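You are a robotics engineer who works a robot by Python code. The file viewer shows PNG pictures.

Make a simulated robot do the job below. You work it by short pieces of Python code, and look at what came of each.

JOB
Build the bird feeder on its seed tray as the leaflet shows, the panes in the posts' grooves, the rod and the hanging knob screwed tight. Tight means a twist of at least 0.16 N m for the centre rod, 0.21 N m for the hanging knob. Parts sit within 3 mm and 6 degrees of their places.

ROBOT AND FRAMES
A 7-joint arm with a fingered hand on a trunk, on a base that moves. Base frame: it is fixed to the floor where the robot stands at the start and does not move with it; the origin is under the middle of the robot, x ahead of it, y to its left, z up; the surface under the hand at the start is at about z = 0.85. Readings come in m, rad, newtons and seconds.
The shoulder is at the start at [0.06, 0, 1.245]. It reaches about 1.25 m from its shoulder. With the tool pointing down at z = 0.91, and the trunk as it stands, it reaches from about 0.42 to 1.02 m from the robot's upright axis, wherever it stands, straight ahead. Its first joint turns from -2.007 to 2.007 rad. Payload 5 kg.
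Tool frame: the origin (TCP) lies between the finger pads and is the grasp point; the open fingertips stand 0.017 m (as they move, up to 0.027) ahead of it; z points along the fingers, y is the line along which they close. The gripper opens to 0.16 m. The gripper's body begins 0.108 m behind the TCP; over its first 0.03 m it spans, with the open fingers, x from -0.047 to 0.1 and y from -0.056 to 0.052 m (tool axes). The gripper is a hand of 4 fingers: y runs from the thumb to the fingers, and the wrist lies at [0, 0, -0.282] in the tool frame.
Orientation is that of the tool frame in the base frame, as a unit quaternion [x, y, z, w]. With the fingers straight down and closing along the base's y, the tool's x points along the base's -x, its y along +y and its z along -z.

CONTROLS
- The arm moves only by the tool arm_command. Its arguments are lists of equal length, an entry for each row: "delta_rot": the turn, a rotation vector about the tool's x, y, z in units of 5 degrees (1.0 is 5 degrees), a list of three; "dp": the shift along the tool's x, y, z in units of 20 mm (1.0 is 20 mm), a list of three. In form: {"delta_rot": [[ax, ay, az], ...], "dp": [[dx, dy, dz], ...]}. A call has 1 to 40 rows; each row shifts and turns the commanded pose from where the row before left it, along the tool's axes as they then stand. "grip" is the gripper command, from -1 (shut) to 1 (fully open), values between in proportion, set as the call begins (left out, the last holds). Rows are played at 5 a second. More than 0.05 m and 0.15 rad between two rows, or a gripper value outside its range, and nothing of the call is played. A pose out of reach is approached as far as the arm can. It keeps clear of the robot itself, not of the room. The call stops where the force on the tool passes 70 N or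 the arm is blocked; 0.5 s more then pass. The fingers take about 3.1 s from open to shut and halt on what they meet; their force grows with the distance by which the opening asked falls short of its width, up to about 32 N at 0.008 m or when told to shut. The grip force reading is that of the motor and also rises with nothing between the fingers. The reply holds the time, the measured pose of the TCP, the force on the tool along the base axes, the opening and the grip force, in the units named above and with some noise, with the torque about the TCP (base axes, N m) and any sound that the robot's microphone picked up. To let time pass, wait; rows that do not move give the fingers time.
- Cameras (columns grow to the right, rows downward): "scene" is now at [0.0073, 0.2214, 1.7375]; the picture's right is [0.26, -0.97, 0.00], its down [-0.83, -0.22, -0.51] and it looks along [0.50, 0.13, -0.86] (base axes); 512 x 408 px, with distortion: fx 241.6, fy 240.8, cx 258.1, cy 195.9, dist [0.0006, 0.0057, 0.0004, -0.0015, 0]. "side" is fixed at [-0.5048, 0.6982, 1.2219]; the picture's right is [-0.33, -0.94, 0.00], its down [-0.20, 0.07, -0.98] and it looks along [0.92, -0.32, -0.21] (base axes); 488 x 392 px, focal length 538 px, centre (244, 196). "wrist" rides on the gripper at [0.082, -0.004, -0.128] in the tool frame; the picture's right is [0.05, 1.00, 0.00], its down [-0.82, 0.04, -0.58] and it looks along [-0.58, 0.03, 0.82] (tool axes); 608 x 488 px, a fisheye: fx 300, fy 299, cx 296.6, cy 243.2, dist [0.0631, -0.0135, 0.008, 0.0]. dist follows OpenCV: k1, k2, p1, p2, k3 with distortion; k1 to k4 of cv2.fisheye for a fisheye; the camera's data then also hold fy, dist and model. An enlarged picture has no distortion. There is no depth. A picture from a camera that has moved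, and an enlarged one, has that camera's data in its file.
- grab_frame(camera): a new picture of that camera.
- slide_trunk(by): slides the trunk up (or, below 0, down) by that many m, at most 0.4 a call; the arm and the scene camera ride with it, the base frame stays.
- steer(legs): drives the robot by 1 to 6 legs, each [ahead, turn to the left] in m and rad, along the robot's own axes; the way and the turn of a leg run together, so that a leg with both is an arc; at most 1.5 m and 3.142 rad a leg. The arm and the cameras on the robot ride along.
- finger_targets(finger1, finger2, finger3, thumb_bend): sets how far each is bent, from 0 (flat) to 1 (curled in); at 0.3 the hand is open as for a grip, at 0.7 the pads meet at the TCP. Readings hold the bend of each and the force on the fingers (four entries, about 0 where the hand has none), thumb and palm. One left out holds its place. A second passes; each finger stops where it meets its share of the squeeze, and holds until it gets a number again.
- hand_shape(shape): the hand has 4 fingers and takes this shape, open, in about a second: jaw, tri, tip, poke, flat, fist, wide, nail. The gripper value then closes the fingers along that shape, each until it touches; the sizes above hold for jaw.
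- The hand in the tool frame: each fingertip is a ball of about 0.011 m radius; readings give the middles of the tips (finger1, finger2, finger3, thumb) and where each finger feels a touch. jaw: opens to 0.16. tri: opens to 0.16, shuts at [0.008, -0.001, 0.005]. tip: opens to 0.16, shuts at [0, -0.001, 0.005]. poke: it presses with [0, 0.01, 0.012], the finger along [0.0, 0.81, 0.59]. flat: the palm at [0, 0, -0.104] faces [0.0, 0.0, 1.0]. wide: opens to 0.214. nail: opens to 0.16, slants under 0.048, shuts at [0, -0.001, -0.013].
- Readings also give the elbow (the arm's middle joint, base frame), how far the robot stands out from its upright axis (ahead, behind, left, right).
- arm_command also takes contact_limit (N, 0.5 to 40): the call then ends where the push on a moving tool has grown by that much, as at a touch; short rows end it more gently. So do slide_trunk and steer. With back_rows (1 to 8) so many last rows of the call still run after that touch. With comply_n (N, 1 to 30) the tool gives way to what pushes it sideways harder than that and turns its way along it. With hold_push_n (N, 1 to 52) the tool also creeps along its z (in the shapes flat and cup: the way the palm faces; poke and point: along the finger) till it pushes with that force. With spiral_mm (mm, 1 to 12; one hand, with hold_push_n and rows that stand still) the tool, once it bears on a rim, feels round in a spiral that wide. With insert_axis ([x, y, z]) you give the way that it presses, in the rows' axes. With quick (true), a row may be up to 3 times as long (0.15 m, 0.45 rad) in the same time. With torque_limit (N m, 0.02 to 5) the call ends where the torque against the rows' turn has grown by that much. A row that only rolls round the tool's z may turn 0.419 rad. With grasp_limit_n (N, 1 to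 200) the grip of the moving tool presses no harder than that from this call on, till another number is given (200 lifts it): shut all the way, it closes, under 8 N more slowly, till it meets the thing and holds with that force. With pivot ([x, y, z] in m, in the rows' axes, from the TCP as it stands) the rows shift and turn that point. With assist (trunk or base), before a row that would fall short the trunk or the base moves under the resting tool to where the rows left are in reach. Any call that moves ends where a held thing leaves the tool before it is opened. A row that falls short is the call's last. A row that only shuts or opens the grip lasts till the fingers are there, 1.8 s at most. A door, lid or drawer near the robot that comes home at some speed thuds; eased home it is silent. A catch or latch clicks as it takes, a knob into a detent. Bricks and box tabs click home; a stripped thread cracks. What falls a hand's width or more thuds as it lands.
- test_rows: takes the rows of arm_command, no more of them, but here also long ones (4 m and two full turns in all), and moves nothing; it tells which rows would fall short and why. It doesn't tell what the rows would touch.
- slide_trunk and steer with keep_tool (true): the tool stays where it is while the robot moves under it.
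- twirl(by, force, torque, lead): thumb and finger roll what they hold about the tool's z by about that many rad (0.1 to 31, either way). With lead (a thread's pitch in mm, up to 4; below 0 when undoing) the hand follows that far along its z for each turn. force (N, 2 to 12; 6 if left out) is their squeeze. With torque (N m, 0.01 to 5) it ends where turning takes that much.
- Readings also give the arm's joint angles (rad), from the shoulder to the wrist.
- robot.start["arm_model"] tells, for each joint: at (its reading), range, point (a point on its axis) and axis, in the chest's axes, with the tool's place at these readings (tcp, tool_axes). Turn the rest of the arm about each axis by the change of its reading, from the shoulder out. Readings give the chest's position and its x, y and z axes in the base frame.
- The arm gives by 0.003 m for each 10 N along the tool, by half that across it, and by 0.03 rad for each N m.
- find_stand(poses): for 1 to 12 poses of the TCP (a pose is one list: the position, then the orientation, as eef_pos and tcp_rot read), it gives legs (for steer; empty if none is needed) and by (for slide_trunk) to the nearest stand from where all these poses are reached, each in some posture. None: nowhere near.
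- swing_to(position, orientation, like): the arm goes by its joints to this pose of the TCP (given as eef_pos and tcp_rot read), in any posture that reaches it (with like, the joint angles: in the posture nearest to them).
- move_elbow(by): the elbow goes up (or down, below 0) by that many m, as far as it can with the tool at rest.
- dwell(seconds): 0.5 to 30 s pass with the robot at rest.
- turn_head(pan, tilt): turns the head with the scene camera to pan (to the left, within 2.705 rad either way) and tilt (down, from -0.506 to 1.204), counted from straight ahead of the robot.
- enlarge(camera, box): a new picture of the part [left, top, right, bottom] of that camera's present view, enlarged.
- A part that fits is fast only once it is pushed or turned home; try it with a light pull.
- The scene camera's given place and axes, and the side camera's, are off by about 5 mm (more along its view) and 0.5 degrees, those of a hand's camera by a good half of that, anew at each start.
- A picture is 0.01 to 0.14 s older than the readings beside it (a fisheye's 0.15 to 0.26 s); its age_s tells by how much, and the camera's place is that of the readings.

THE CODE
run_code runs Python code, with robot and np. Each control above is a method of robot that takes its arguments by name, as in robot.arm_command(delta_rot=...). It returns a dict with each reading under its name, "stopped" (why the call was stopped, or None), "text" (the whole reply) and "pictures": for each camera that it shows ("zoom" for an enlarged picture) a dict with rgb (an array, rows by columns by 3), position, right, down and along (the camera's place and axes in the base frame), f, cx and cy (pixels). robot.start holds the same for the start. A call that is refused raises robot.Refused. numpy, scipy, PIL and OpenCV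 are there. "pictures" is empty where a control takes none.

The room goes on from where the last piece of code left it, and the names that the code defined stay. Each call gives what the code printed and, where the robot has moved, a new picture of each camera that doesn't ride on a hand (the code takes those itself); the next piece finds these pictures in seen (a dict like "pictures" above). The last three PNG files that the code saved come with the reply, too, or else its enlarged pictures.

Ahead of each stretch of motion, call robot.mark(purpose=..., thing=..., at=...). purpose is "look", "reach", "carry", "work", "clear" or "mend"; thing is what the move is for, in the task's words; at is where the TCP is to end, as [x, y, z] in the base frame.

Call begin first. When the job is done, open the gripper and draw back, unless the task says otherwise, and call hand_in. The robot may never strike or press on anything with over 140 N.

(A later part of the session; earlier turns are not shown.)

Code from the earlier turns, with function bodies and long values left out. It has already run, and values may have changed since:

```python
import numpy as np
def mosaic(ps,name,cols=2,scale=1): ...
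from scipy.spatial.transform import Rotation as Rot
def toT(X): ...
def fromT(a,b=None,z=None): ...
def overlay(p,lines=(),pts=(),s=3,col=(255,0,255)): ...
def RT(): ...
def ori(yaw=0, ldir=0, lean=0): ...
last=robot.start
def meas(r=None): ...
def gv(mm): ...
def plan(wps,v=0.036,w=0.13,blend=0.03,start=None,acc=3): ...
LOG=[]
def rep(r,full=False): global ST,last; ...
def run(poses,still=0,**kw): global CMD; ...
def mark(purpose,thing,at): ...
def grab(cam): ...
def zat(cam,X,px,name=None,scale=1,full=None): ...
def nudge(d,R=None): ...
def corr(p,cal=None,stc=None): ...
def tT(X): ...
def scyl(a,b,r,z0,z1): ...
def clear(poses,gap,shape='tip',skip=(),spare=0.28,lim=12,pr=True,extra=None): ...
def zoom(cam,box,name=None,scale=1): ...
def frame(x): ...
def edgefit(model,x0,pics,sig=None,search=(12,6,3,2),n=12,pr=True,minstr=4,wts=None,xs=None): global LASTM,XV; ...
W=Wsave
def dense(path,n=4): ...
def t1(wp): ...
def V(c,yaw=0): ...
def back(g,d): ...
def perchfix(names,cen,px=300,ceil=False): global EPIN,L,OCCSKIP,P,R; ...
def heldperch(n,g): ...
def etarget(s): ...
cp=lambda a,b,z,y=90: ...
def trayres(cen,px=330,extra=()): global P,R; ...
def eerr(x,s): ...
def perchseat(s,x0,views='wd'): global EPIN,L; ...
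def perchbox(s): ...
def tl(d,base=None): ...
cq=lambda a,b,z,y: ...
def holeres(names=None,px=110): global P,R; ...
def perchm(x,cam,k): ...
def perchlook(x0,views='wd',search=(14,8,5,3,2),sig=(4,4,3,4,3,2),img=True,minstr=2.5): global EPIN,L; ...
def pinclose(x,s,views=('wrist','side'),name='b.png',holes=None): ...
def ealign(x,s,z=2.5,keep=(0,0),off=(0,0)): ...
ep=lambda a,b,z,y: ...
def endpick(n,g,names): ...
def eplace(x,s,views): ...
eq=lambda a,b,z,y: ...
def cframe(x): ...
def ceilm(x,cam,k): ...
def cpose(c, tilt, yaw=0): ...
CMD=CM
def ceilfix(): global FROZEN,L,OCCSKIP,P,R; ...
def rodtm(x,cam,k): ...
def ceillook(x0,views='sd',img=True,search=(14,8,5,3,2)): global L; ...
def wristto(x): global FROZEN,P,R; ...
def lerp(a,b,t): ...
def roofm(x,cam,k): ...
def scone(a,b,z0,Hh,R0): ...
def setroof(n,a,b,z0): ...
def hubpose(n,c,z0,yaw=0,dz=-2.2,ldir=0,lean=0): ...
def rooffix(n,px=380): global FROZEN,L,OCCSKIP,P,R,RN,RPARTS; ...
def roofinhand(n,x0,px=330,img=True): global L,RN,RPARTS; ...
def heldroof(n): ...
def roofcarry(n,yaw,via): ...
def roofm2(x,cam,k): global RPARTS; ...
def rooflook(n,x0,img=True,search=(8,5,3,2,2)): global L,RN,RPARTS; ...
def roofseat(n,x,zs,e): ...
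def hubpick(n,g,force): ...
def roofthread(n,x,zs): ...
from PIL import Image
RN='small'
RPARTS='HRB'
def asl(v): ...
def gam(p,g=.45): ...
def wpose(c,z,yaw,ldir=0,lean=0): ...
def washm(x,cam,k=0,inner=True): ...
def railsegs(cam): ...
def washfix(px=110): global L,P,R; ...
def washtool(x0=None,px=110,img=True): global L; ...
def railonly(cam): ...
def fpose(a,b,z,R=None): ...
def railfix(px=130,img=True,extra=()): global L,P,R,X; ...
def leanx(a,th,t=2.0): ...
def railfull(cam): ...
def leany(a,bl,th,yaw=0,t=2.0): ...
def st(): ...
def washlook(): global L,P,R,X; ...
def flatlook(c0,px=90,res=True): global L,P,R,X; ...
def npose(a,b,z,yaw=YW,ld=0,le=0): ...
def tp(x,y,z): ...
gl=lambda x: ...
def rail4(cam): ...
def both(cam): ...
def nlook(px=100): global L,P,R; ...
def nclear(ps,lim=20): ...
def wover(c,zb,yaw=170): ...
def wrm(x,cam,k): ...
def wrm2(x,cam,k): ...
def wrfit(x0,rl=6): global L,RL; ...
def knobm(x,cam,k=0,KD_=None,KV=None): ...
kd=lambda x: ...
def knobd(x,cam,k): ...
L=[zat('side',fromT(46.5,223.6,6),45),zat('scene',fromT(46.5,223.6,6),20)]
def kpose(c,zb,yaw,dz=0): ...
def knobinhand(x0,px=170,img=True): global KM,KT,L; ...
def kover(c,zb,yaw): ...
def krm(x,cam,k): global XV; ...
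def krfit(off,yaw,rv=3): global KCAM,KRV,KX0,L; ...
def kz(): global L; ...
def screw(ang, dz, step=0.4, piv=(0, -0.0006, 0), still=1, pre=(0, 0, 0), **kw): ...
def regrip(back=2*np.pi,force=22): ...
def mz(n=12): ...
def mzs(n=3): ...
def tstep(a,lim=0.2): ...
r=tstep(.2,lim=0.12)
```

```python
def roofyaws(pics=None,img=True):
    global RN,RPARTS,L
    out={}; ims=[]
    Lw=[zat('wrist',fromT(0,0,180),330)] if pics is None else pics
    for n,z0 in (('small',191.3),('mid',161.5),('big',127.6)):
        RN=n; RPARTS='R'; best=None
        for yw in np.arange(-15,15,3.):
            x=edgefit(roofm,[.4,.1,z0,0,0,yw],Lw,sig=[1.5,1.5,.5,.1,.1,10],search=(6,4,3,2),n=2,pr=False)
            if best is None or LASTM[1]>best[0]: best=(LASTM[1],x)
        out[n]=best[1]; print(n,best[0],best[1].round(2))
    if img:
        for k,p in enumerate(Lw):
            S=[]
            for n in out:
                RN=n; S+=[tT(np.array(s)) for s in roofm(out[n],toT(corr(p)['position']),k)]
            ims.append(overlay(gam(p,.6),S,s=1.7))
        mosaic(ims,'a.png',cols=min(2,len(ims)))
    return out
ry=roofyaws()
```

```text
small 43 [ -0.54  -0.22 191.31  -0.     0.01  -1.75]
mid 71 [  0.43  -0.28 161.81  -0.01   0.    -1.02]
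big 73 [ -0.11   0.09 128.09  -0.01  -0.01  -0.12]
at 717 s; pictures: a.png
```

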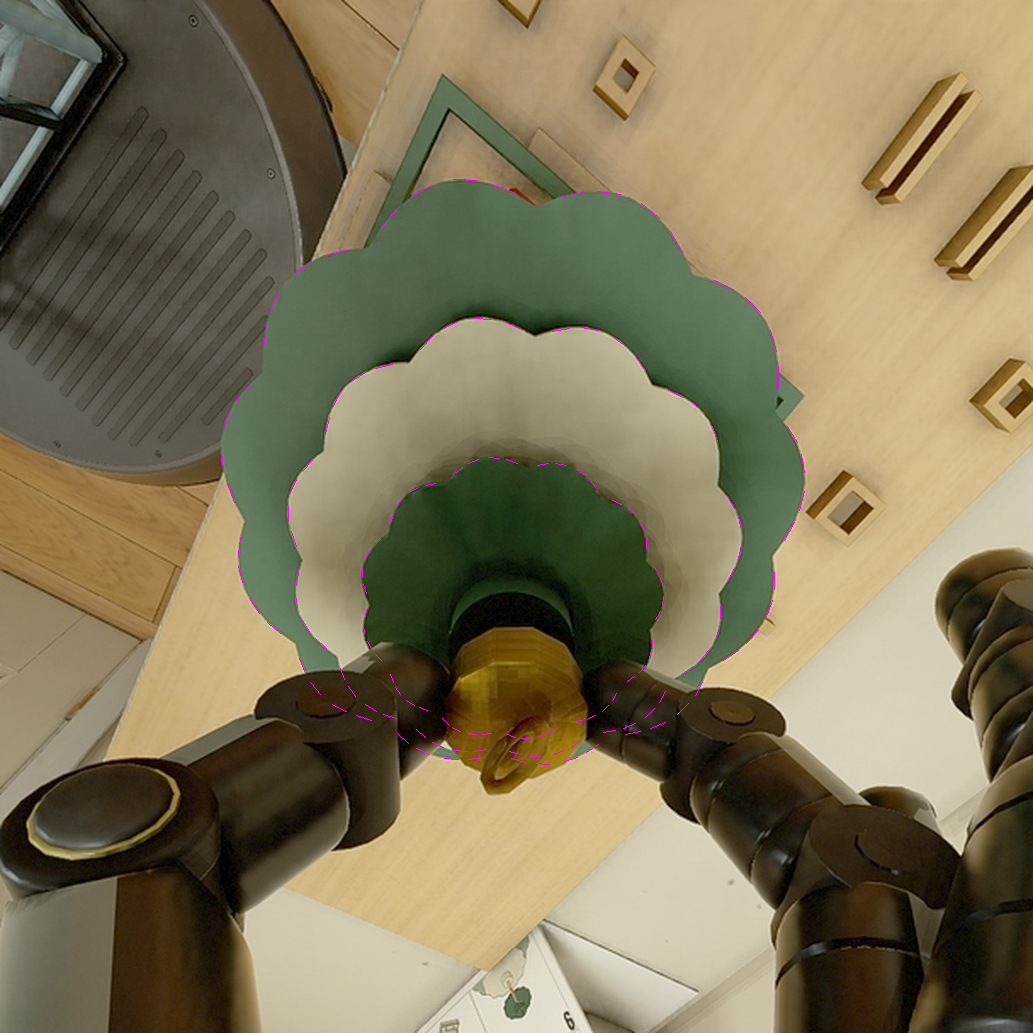

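```python
r=tstep(.35,lim=0.12); m=mzs(4); print(r['finger forces'])
ry=roofyaws(img=False); x=kz()
```

```text
t 719.1 T [  0.2  -0.  246.7] yaw -79.04 ldir -21 lean 0.26 | err mm [-0.3  0.2 -1.4] F [-4.1 -2.2 -0.2] M [ 0.03 -0.04  0.32] gap 26.4 gf 28.4 
   > touch: [-, [-0.0006, 0.0157, 0.0057], -, [0.001, -0.0155, 0.0039]]
   > joints allow a turn about the tool's z of: [0.873, -6.109]
   Mz [0.32 0.32 0.31 0.33 0.35] mean 0.326
[0.0, 25.6, 0.1, 0.0, 30.1, 0.0]
small 45 [  1.26  -0.89 191.41  -0.     0.01  -1.85]
mid 71 [  2.08  -1.   161.78  -0.     0.    -0.99]
big 70 [  1.53  -0.73 128.1   -0.01   0.01  -0.15]
  knob side 0.60 foot z 219.05 | hub side 0.23 top 217.38 | gap over washer 0.07
at 721 s; pictures: scene, side, a.png
```

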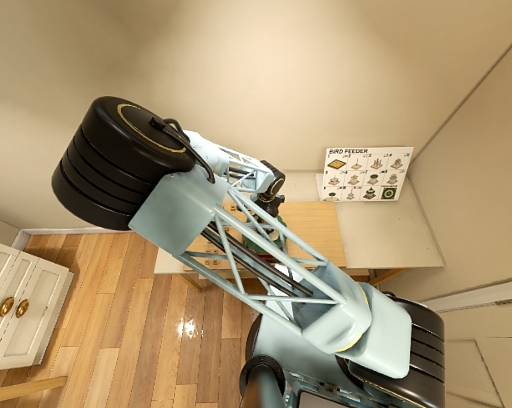

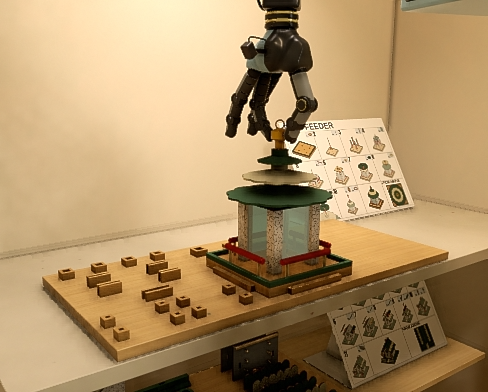

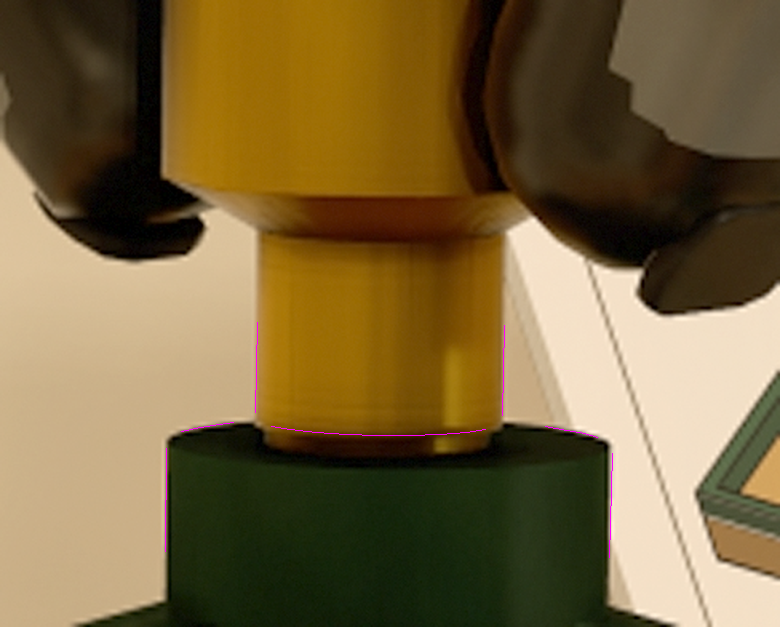

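```python
W['knob']=scyl(.5,.2,16,219,253); W['ring']=scyl(.5,.2,9.5,253,277)
end=(fromT(-70,-220,330),CMD[1])
mark('clear','hanging knob',end[0])
r=run([],still=2,grip=gv(60))
path=plan([nudge([0,0,78]),end],v=0.036,blend=.03); o=clear(dense(path),60,lim=25); t=t1(path); print(len(path),t)
if t.startswith('every') and o[0][1][0]>5:
    r=run(path,still=5,grip=1.0)
A=zat('side',fromT(0,0,125),200); B=zat('scene',fromT(0,0,110),105)
mosaic([A,B],'a.png',scale=1.9)
```

```text
t 723.7 T [  0.3   0.2 246.5] yaw -78.79 ldir 16 lean 0.26 | err mm [-0.2  0.4 -1.6] F [0.3 0.1 0.3] M [-0.   -0.04  0.04] gap 59.8 gf 0.1 
   > mean force: [-0.8, -0.62, 0.4]
   > joints allow a turn about the tool's z of: [0.873, -6.109]
clear: [('f2', 'knob', 13.9, 3), ('th', 'knob', 14.1, 0), ('f2', 'ring', 20.4, 7), ('th', 'ring', 20.6, 2)]
11 would fall short: row 10 (row 10: joint 4 at its end (1 is at the shoulder); short by 0.009 m and 0.0 rad; the last pose is in reach with the trunk moved by -0.1 m; with assist the robot looks for a place from which the rows are in reach)
at 724 s; pictures: scene, side, a.png
```

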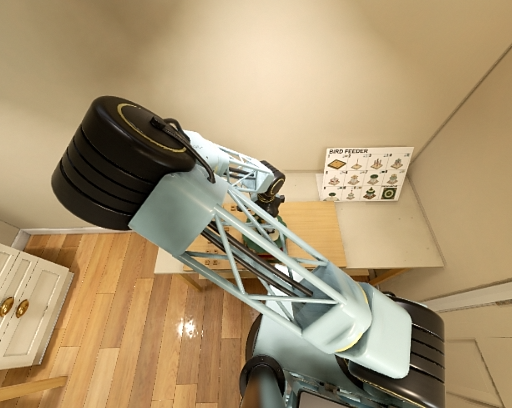

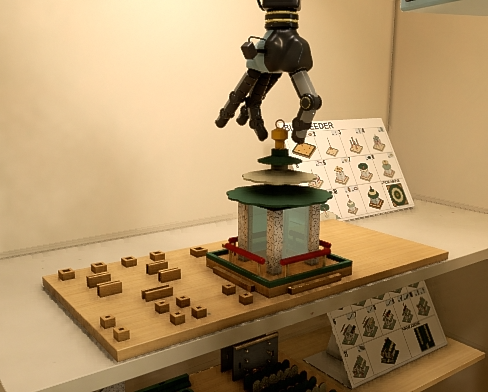

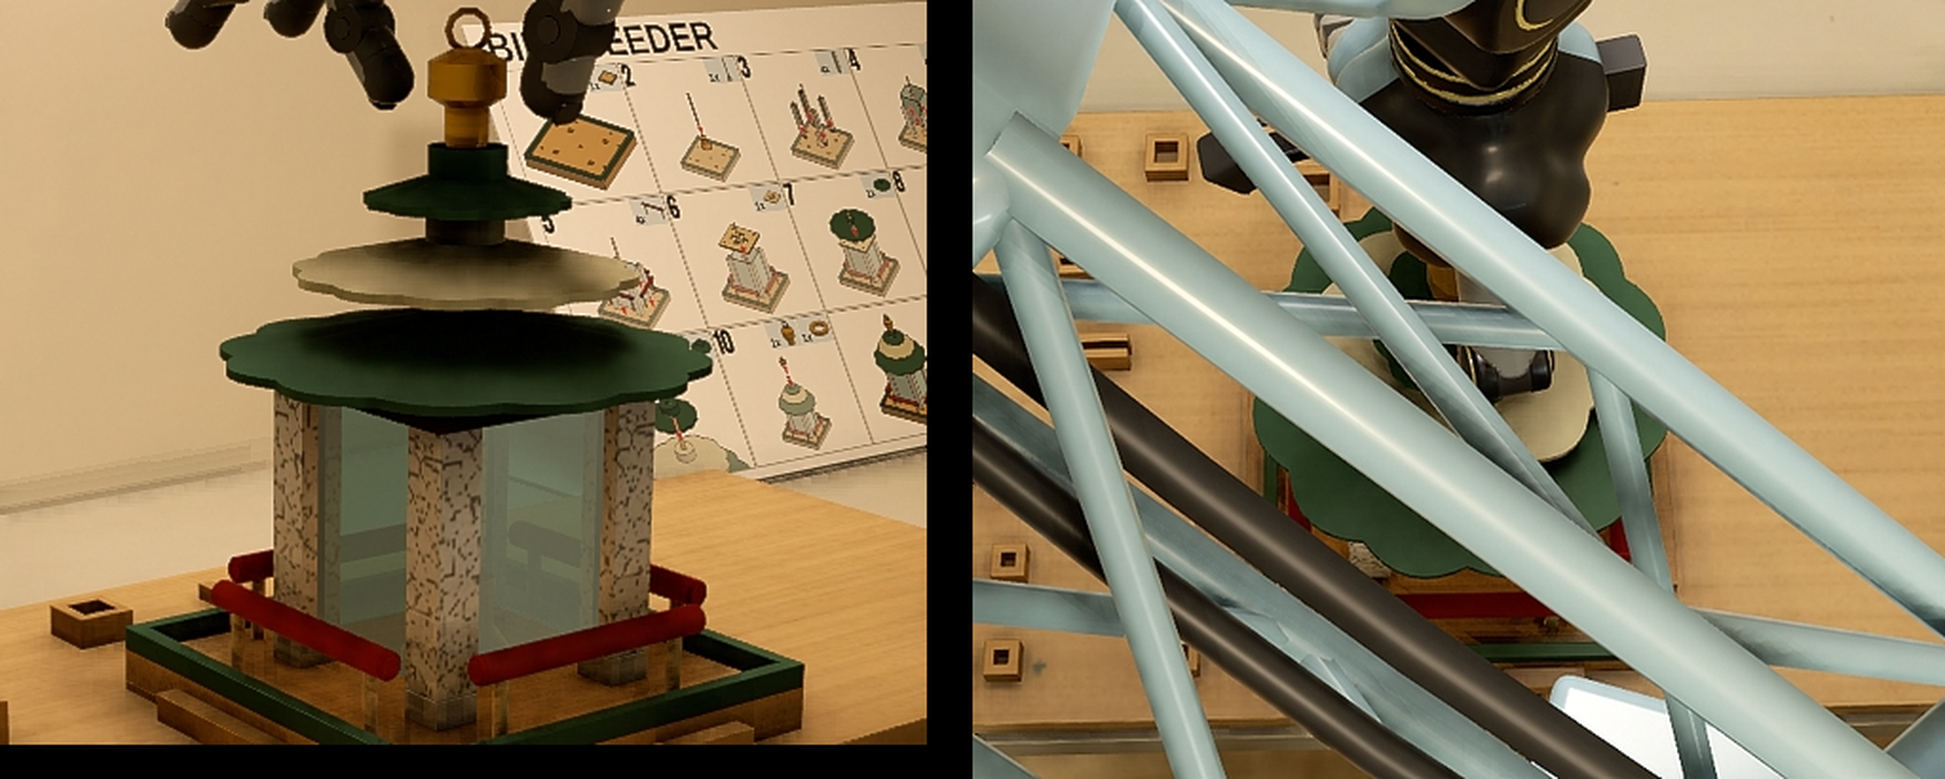

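```python
end=(fromT(10,-230,320),CMD[1])
mark('clear','hanging knob',end[0])
path=plan([nudge([0,0,78]),end],v=0.036,blend=.03); o=clear(dense(path),60,lim=25); t=t1(path); print(len(path),t)
if t.startswith('every') and o[0][1][0]>5:
    r=run(path,still=5,grip=1.0)
A=zat('side',fromT(0,0,125),215); B=zat('scene',fromT(0,0,110),105)
mosaic([A,B],'a.png',scale=1.9)
```

```text
clear: [('f2', 'knob', 13.9, 3), ('th', 'knob', 14.1, 0), ('f2', 'ring', 20.4, 7), ('th', 'ring', 20.6, 2)]
11 every row is in reach
t 727.0 T [  11.2 -230.6  318.2] yaw -79.55 ldir 42 lean 0.11 | err mm [ 1.2 -0.6 -1.8] F [-0.5 -0.5 -0.5] M [-0.02  0.02  0.02] gap 158.3 gf 0.1 
   > mean force: [-0.04, 0.15, 0.09]
   > joints allow a turn about the tool's z of: [1.222, -5.585]
at 727 s; pictures: scene, side, a.png
```

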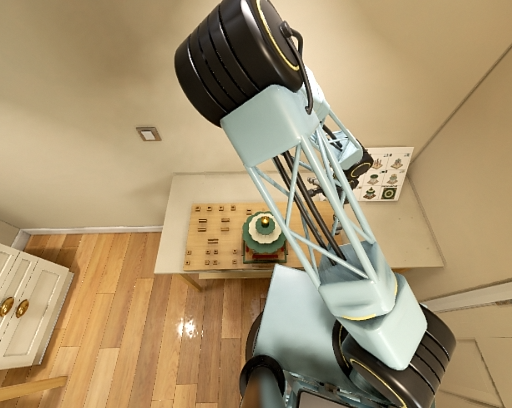

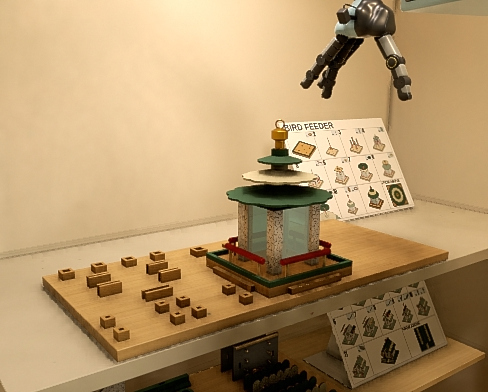

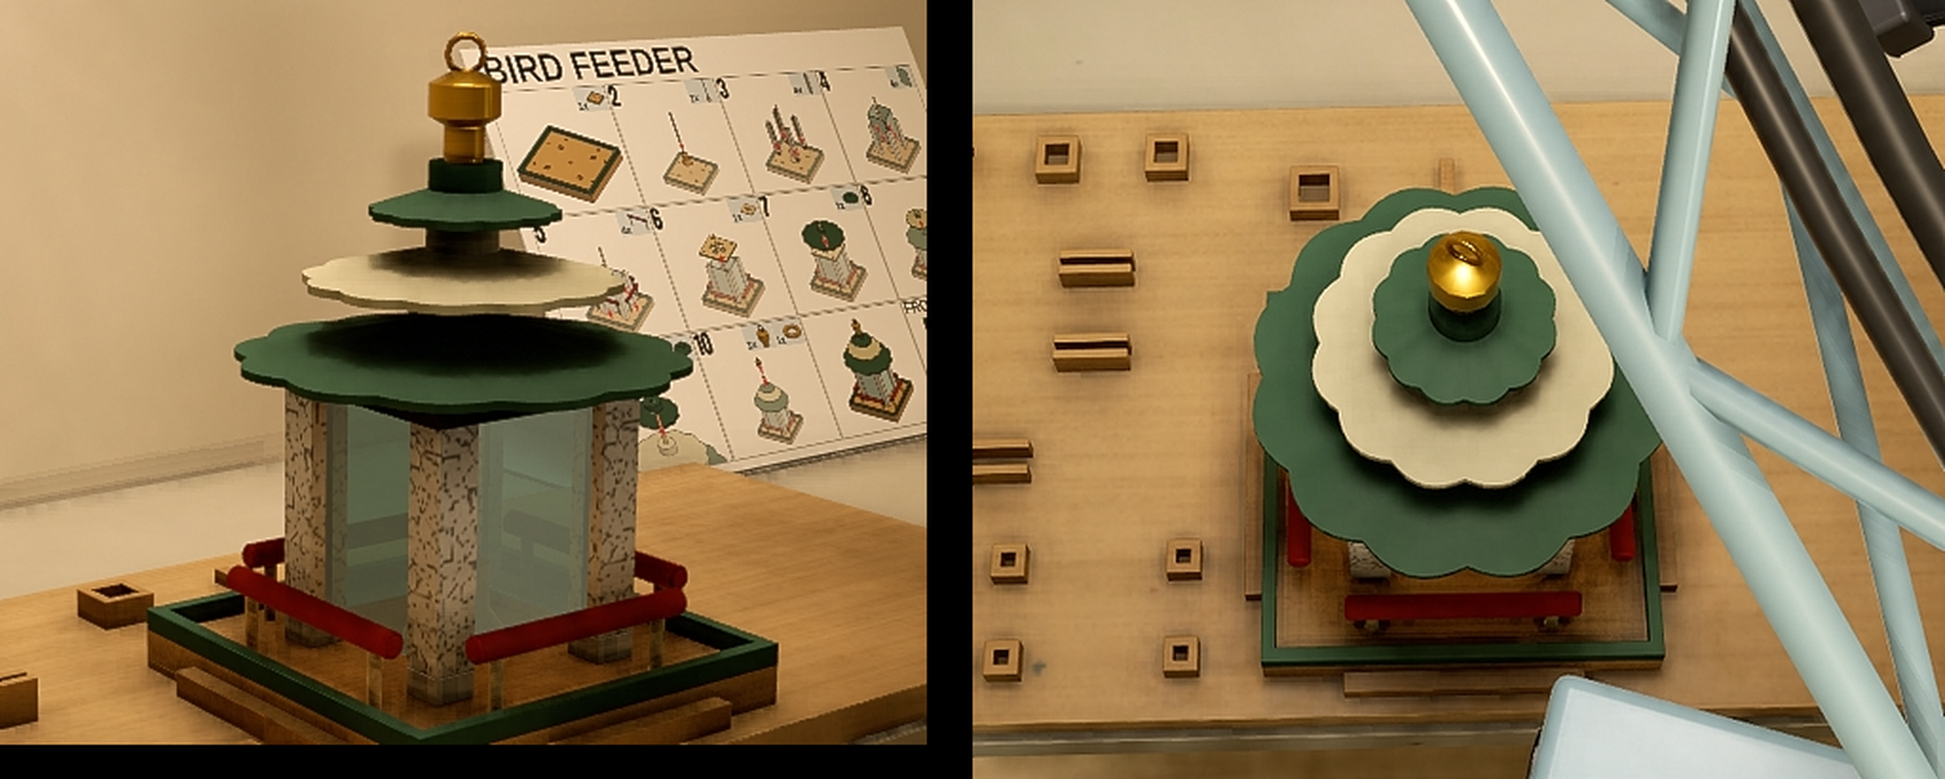

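```python
ry=roofyaws([zat('scene',fromT(0,0,160),80),zat('side',fromT(0,0,165),135)],img=False)
x=kz()
A=zoom('side',[345,160,420,220]); B=zat('side',fromT(40,70,25),75); C=zat('side',fromT(-40,-70,25),75)
f=grab('wrist'); D=zat('wrist',fromT(20,-30,60),200)
mosaic([Image.fromarray(p['rgb']).resize((780,int(780*p['rgb'].shape[0]/p['rgb'].shape[1]))) for p in (A,gam(B,.7),gam(C,.7),gam(D,.7))],'a.png')
print([ (round(l['t']),[s for s in l['text'].split('\n') if 'sound' in s.lower() or 'crack' in s.lower() or 'thud' in s.lower()]) for l in LOG if any(k in l['text'].lower() for k in ('sound','crack','thud','click'))])
```

```text
small 132 [  0.73  -0.32 191.28   0.04  -0.01  -1.85]
mid 134 [  1.1    0.05 161.37   0.02   0.03  -1.02]
big 140 [  0.67   0.34 127.39   0.09  -0.05  -0.14]
  knob side 0.34 foot z 219.01 | hub side 0.05 top 217.42 | gap over washer -0.00
[]
at 727 s; pictures: a.png
```

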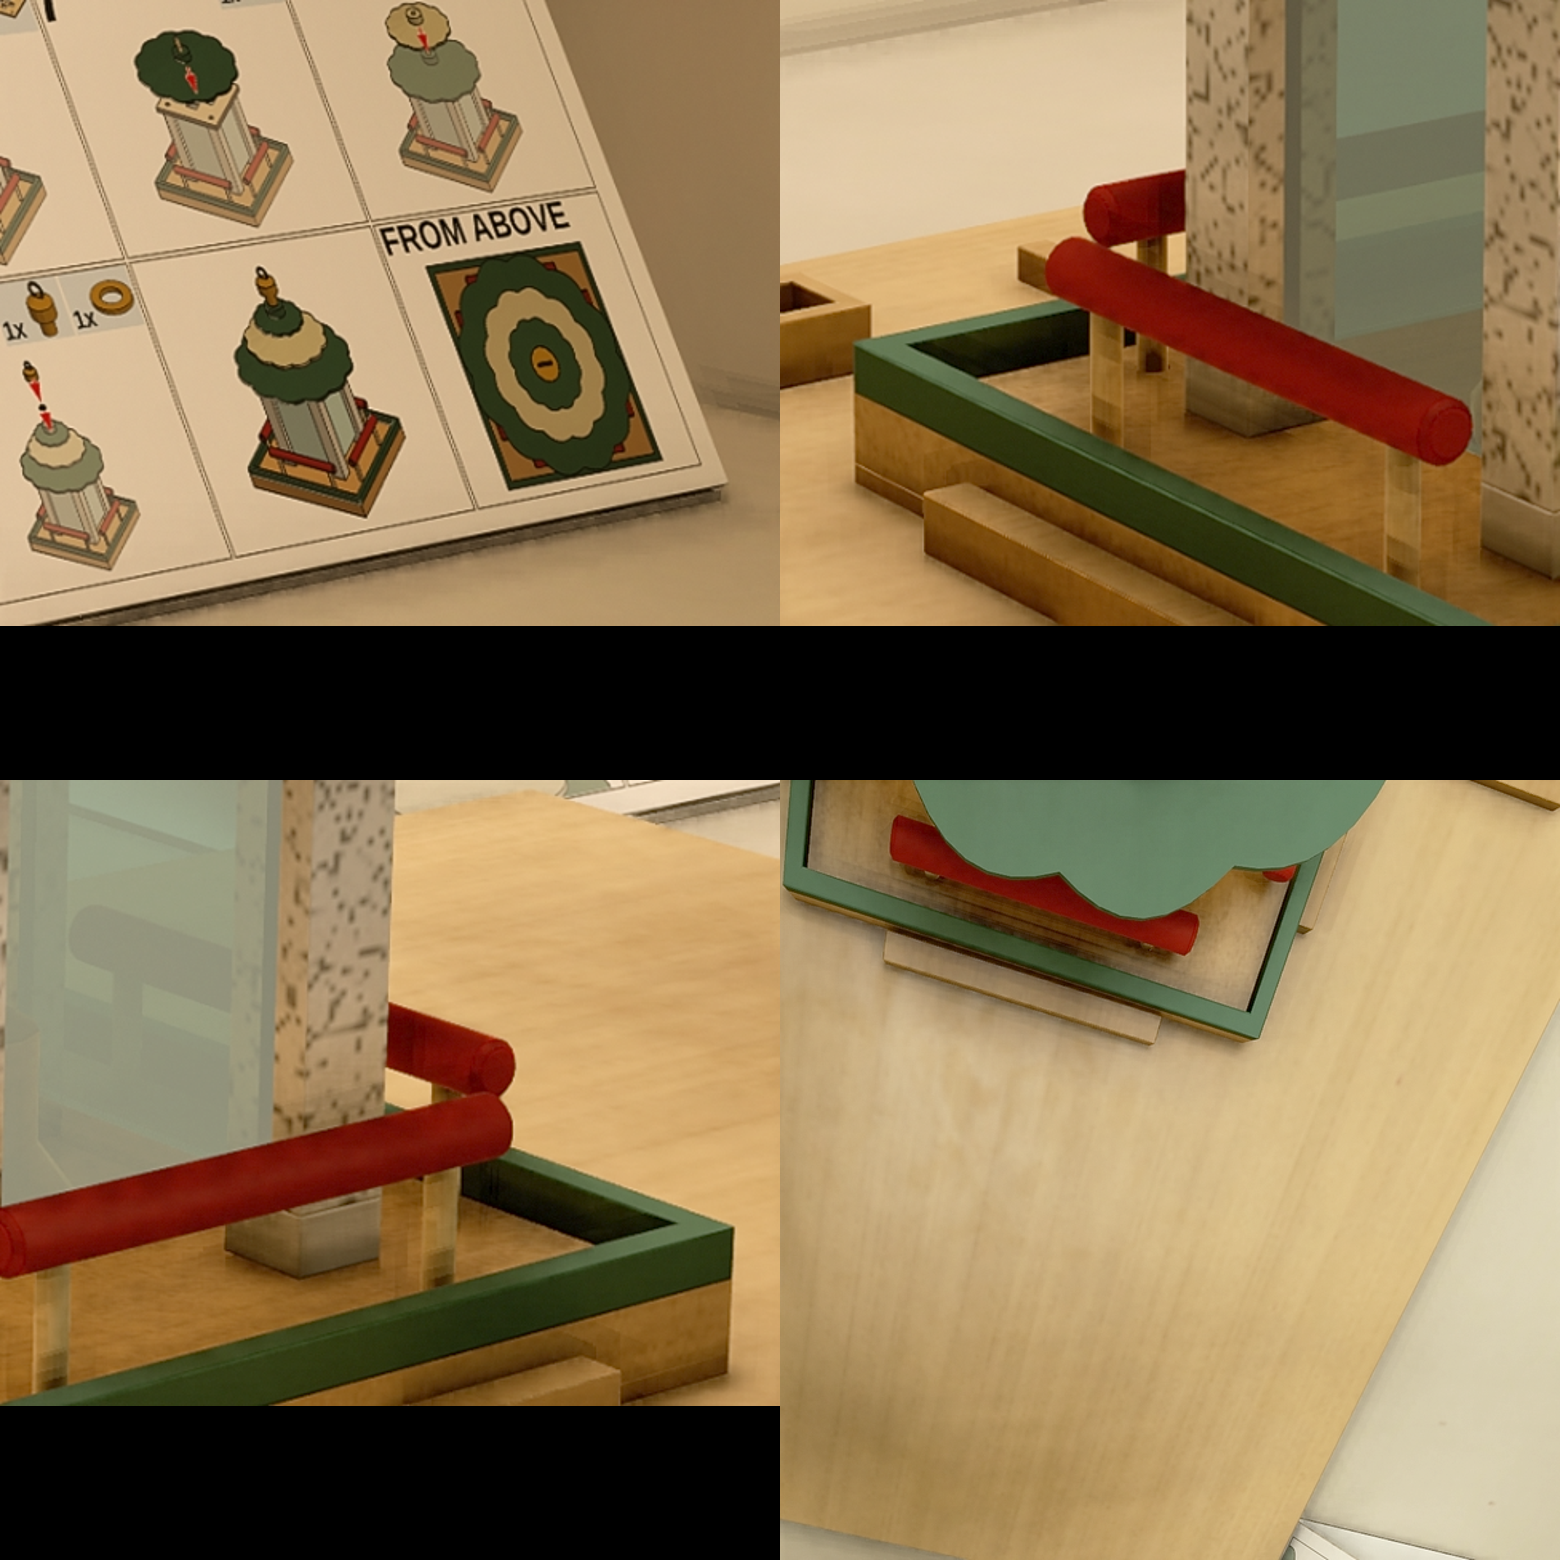

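Request:
hand_in()

```text
Handed in.
```

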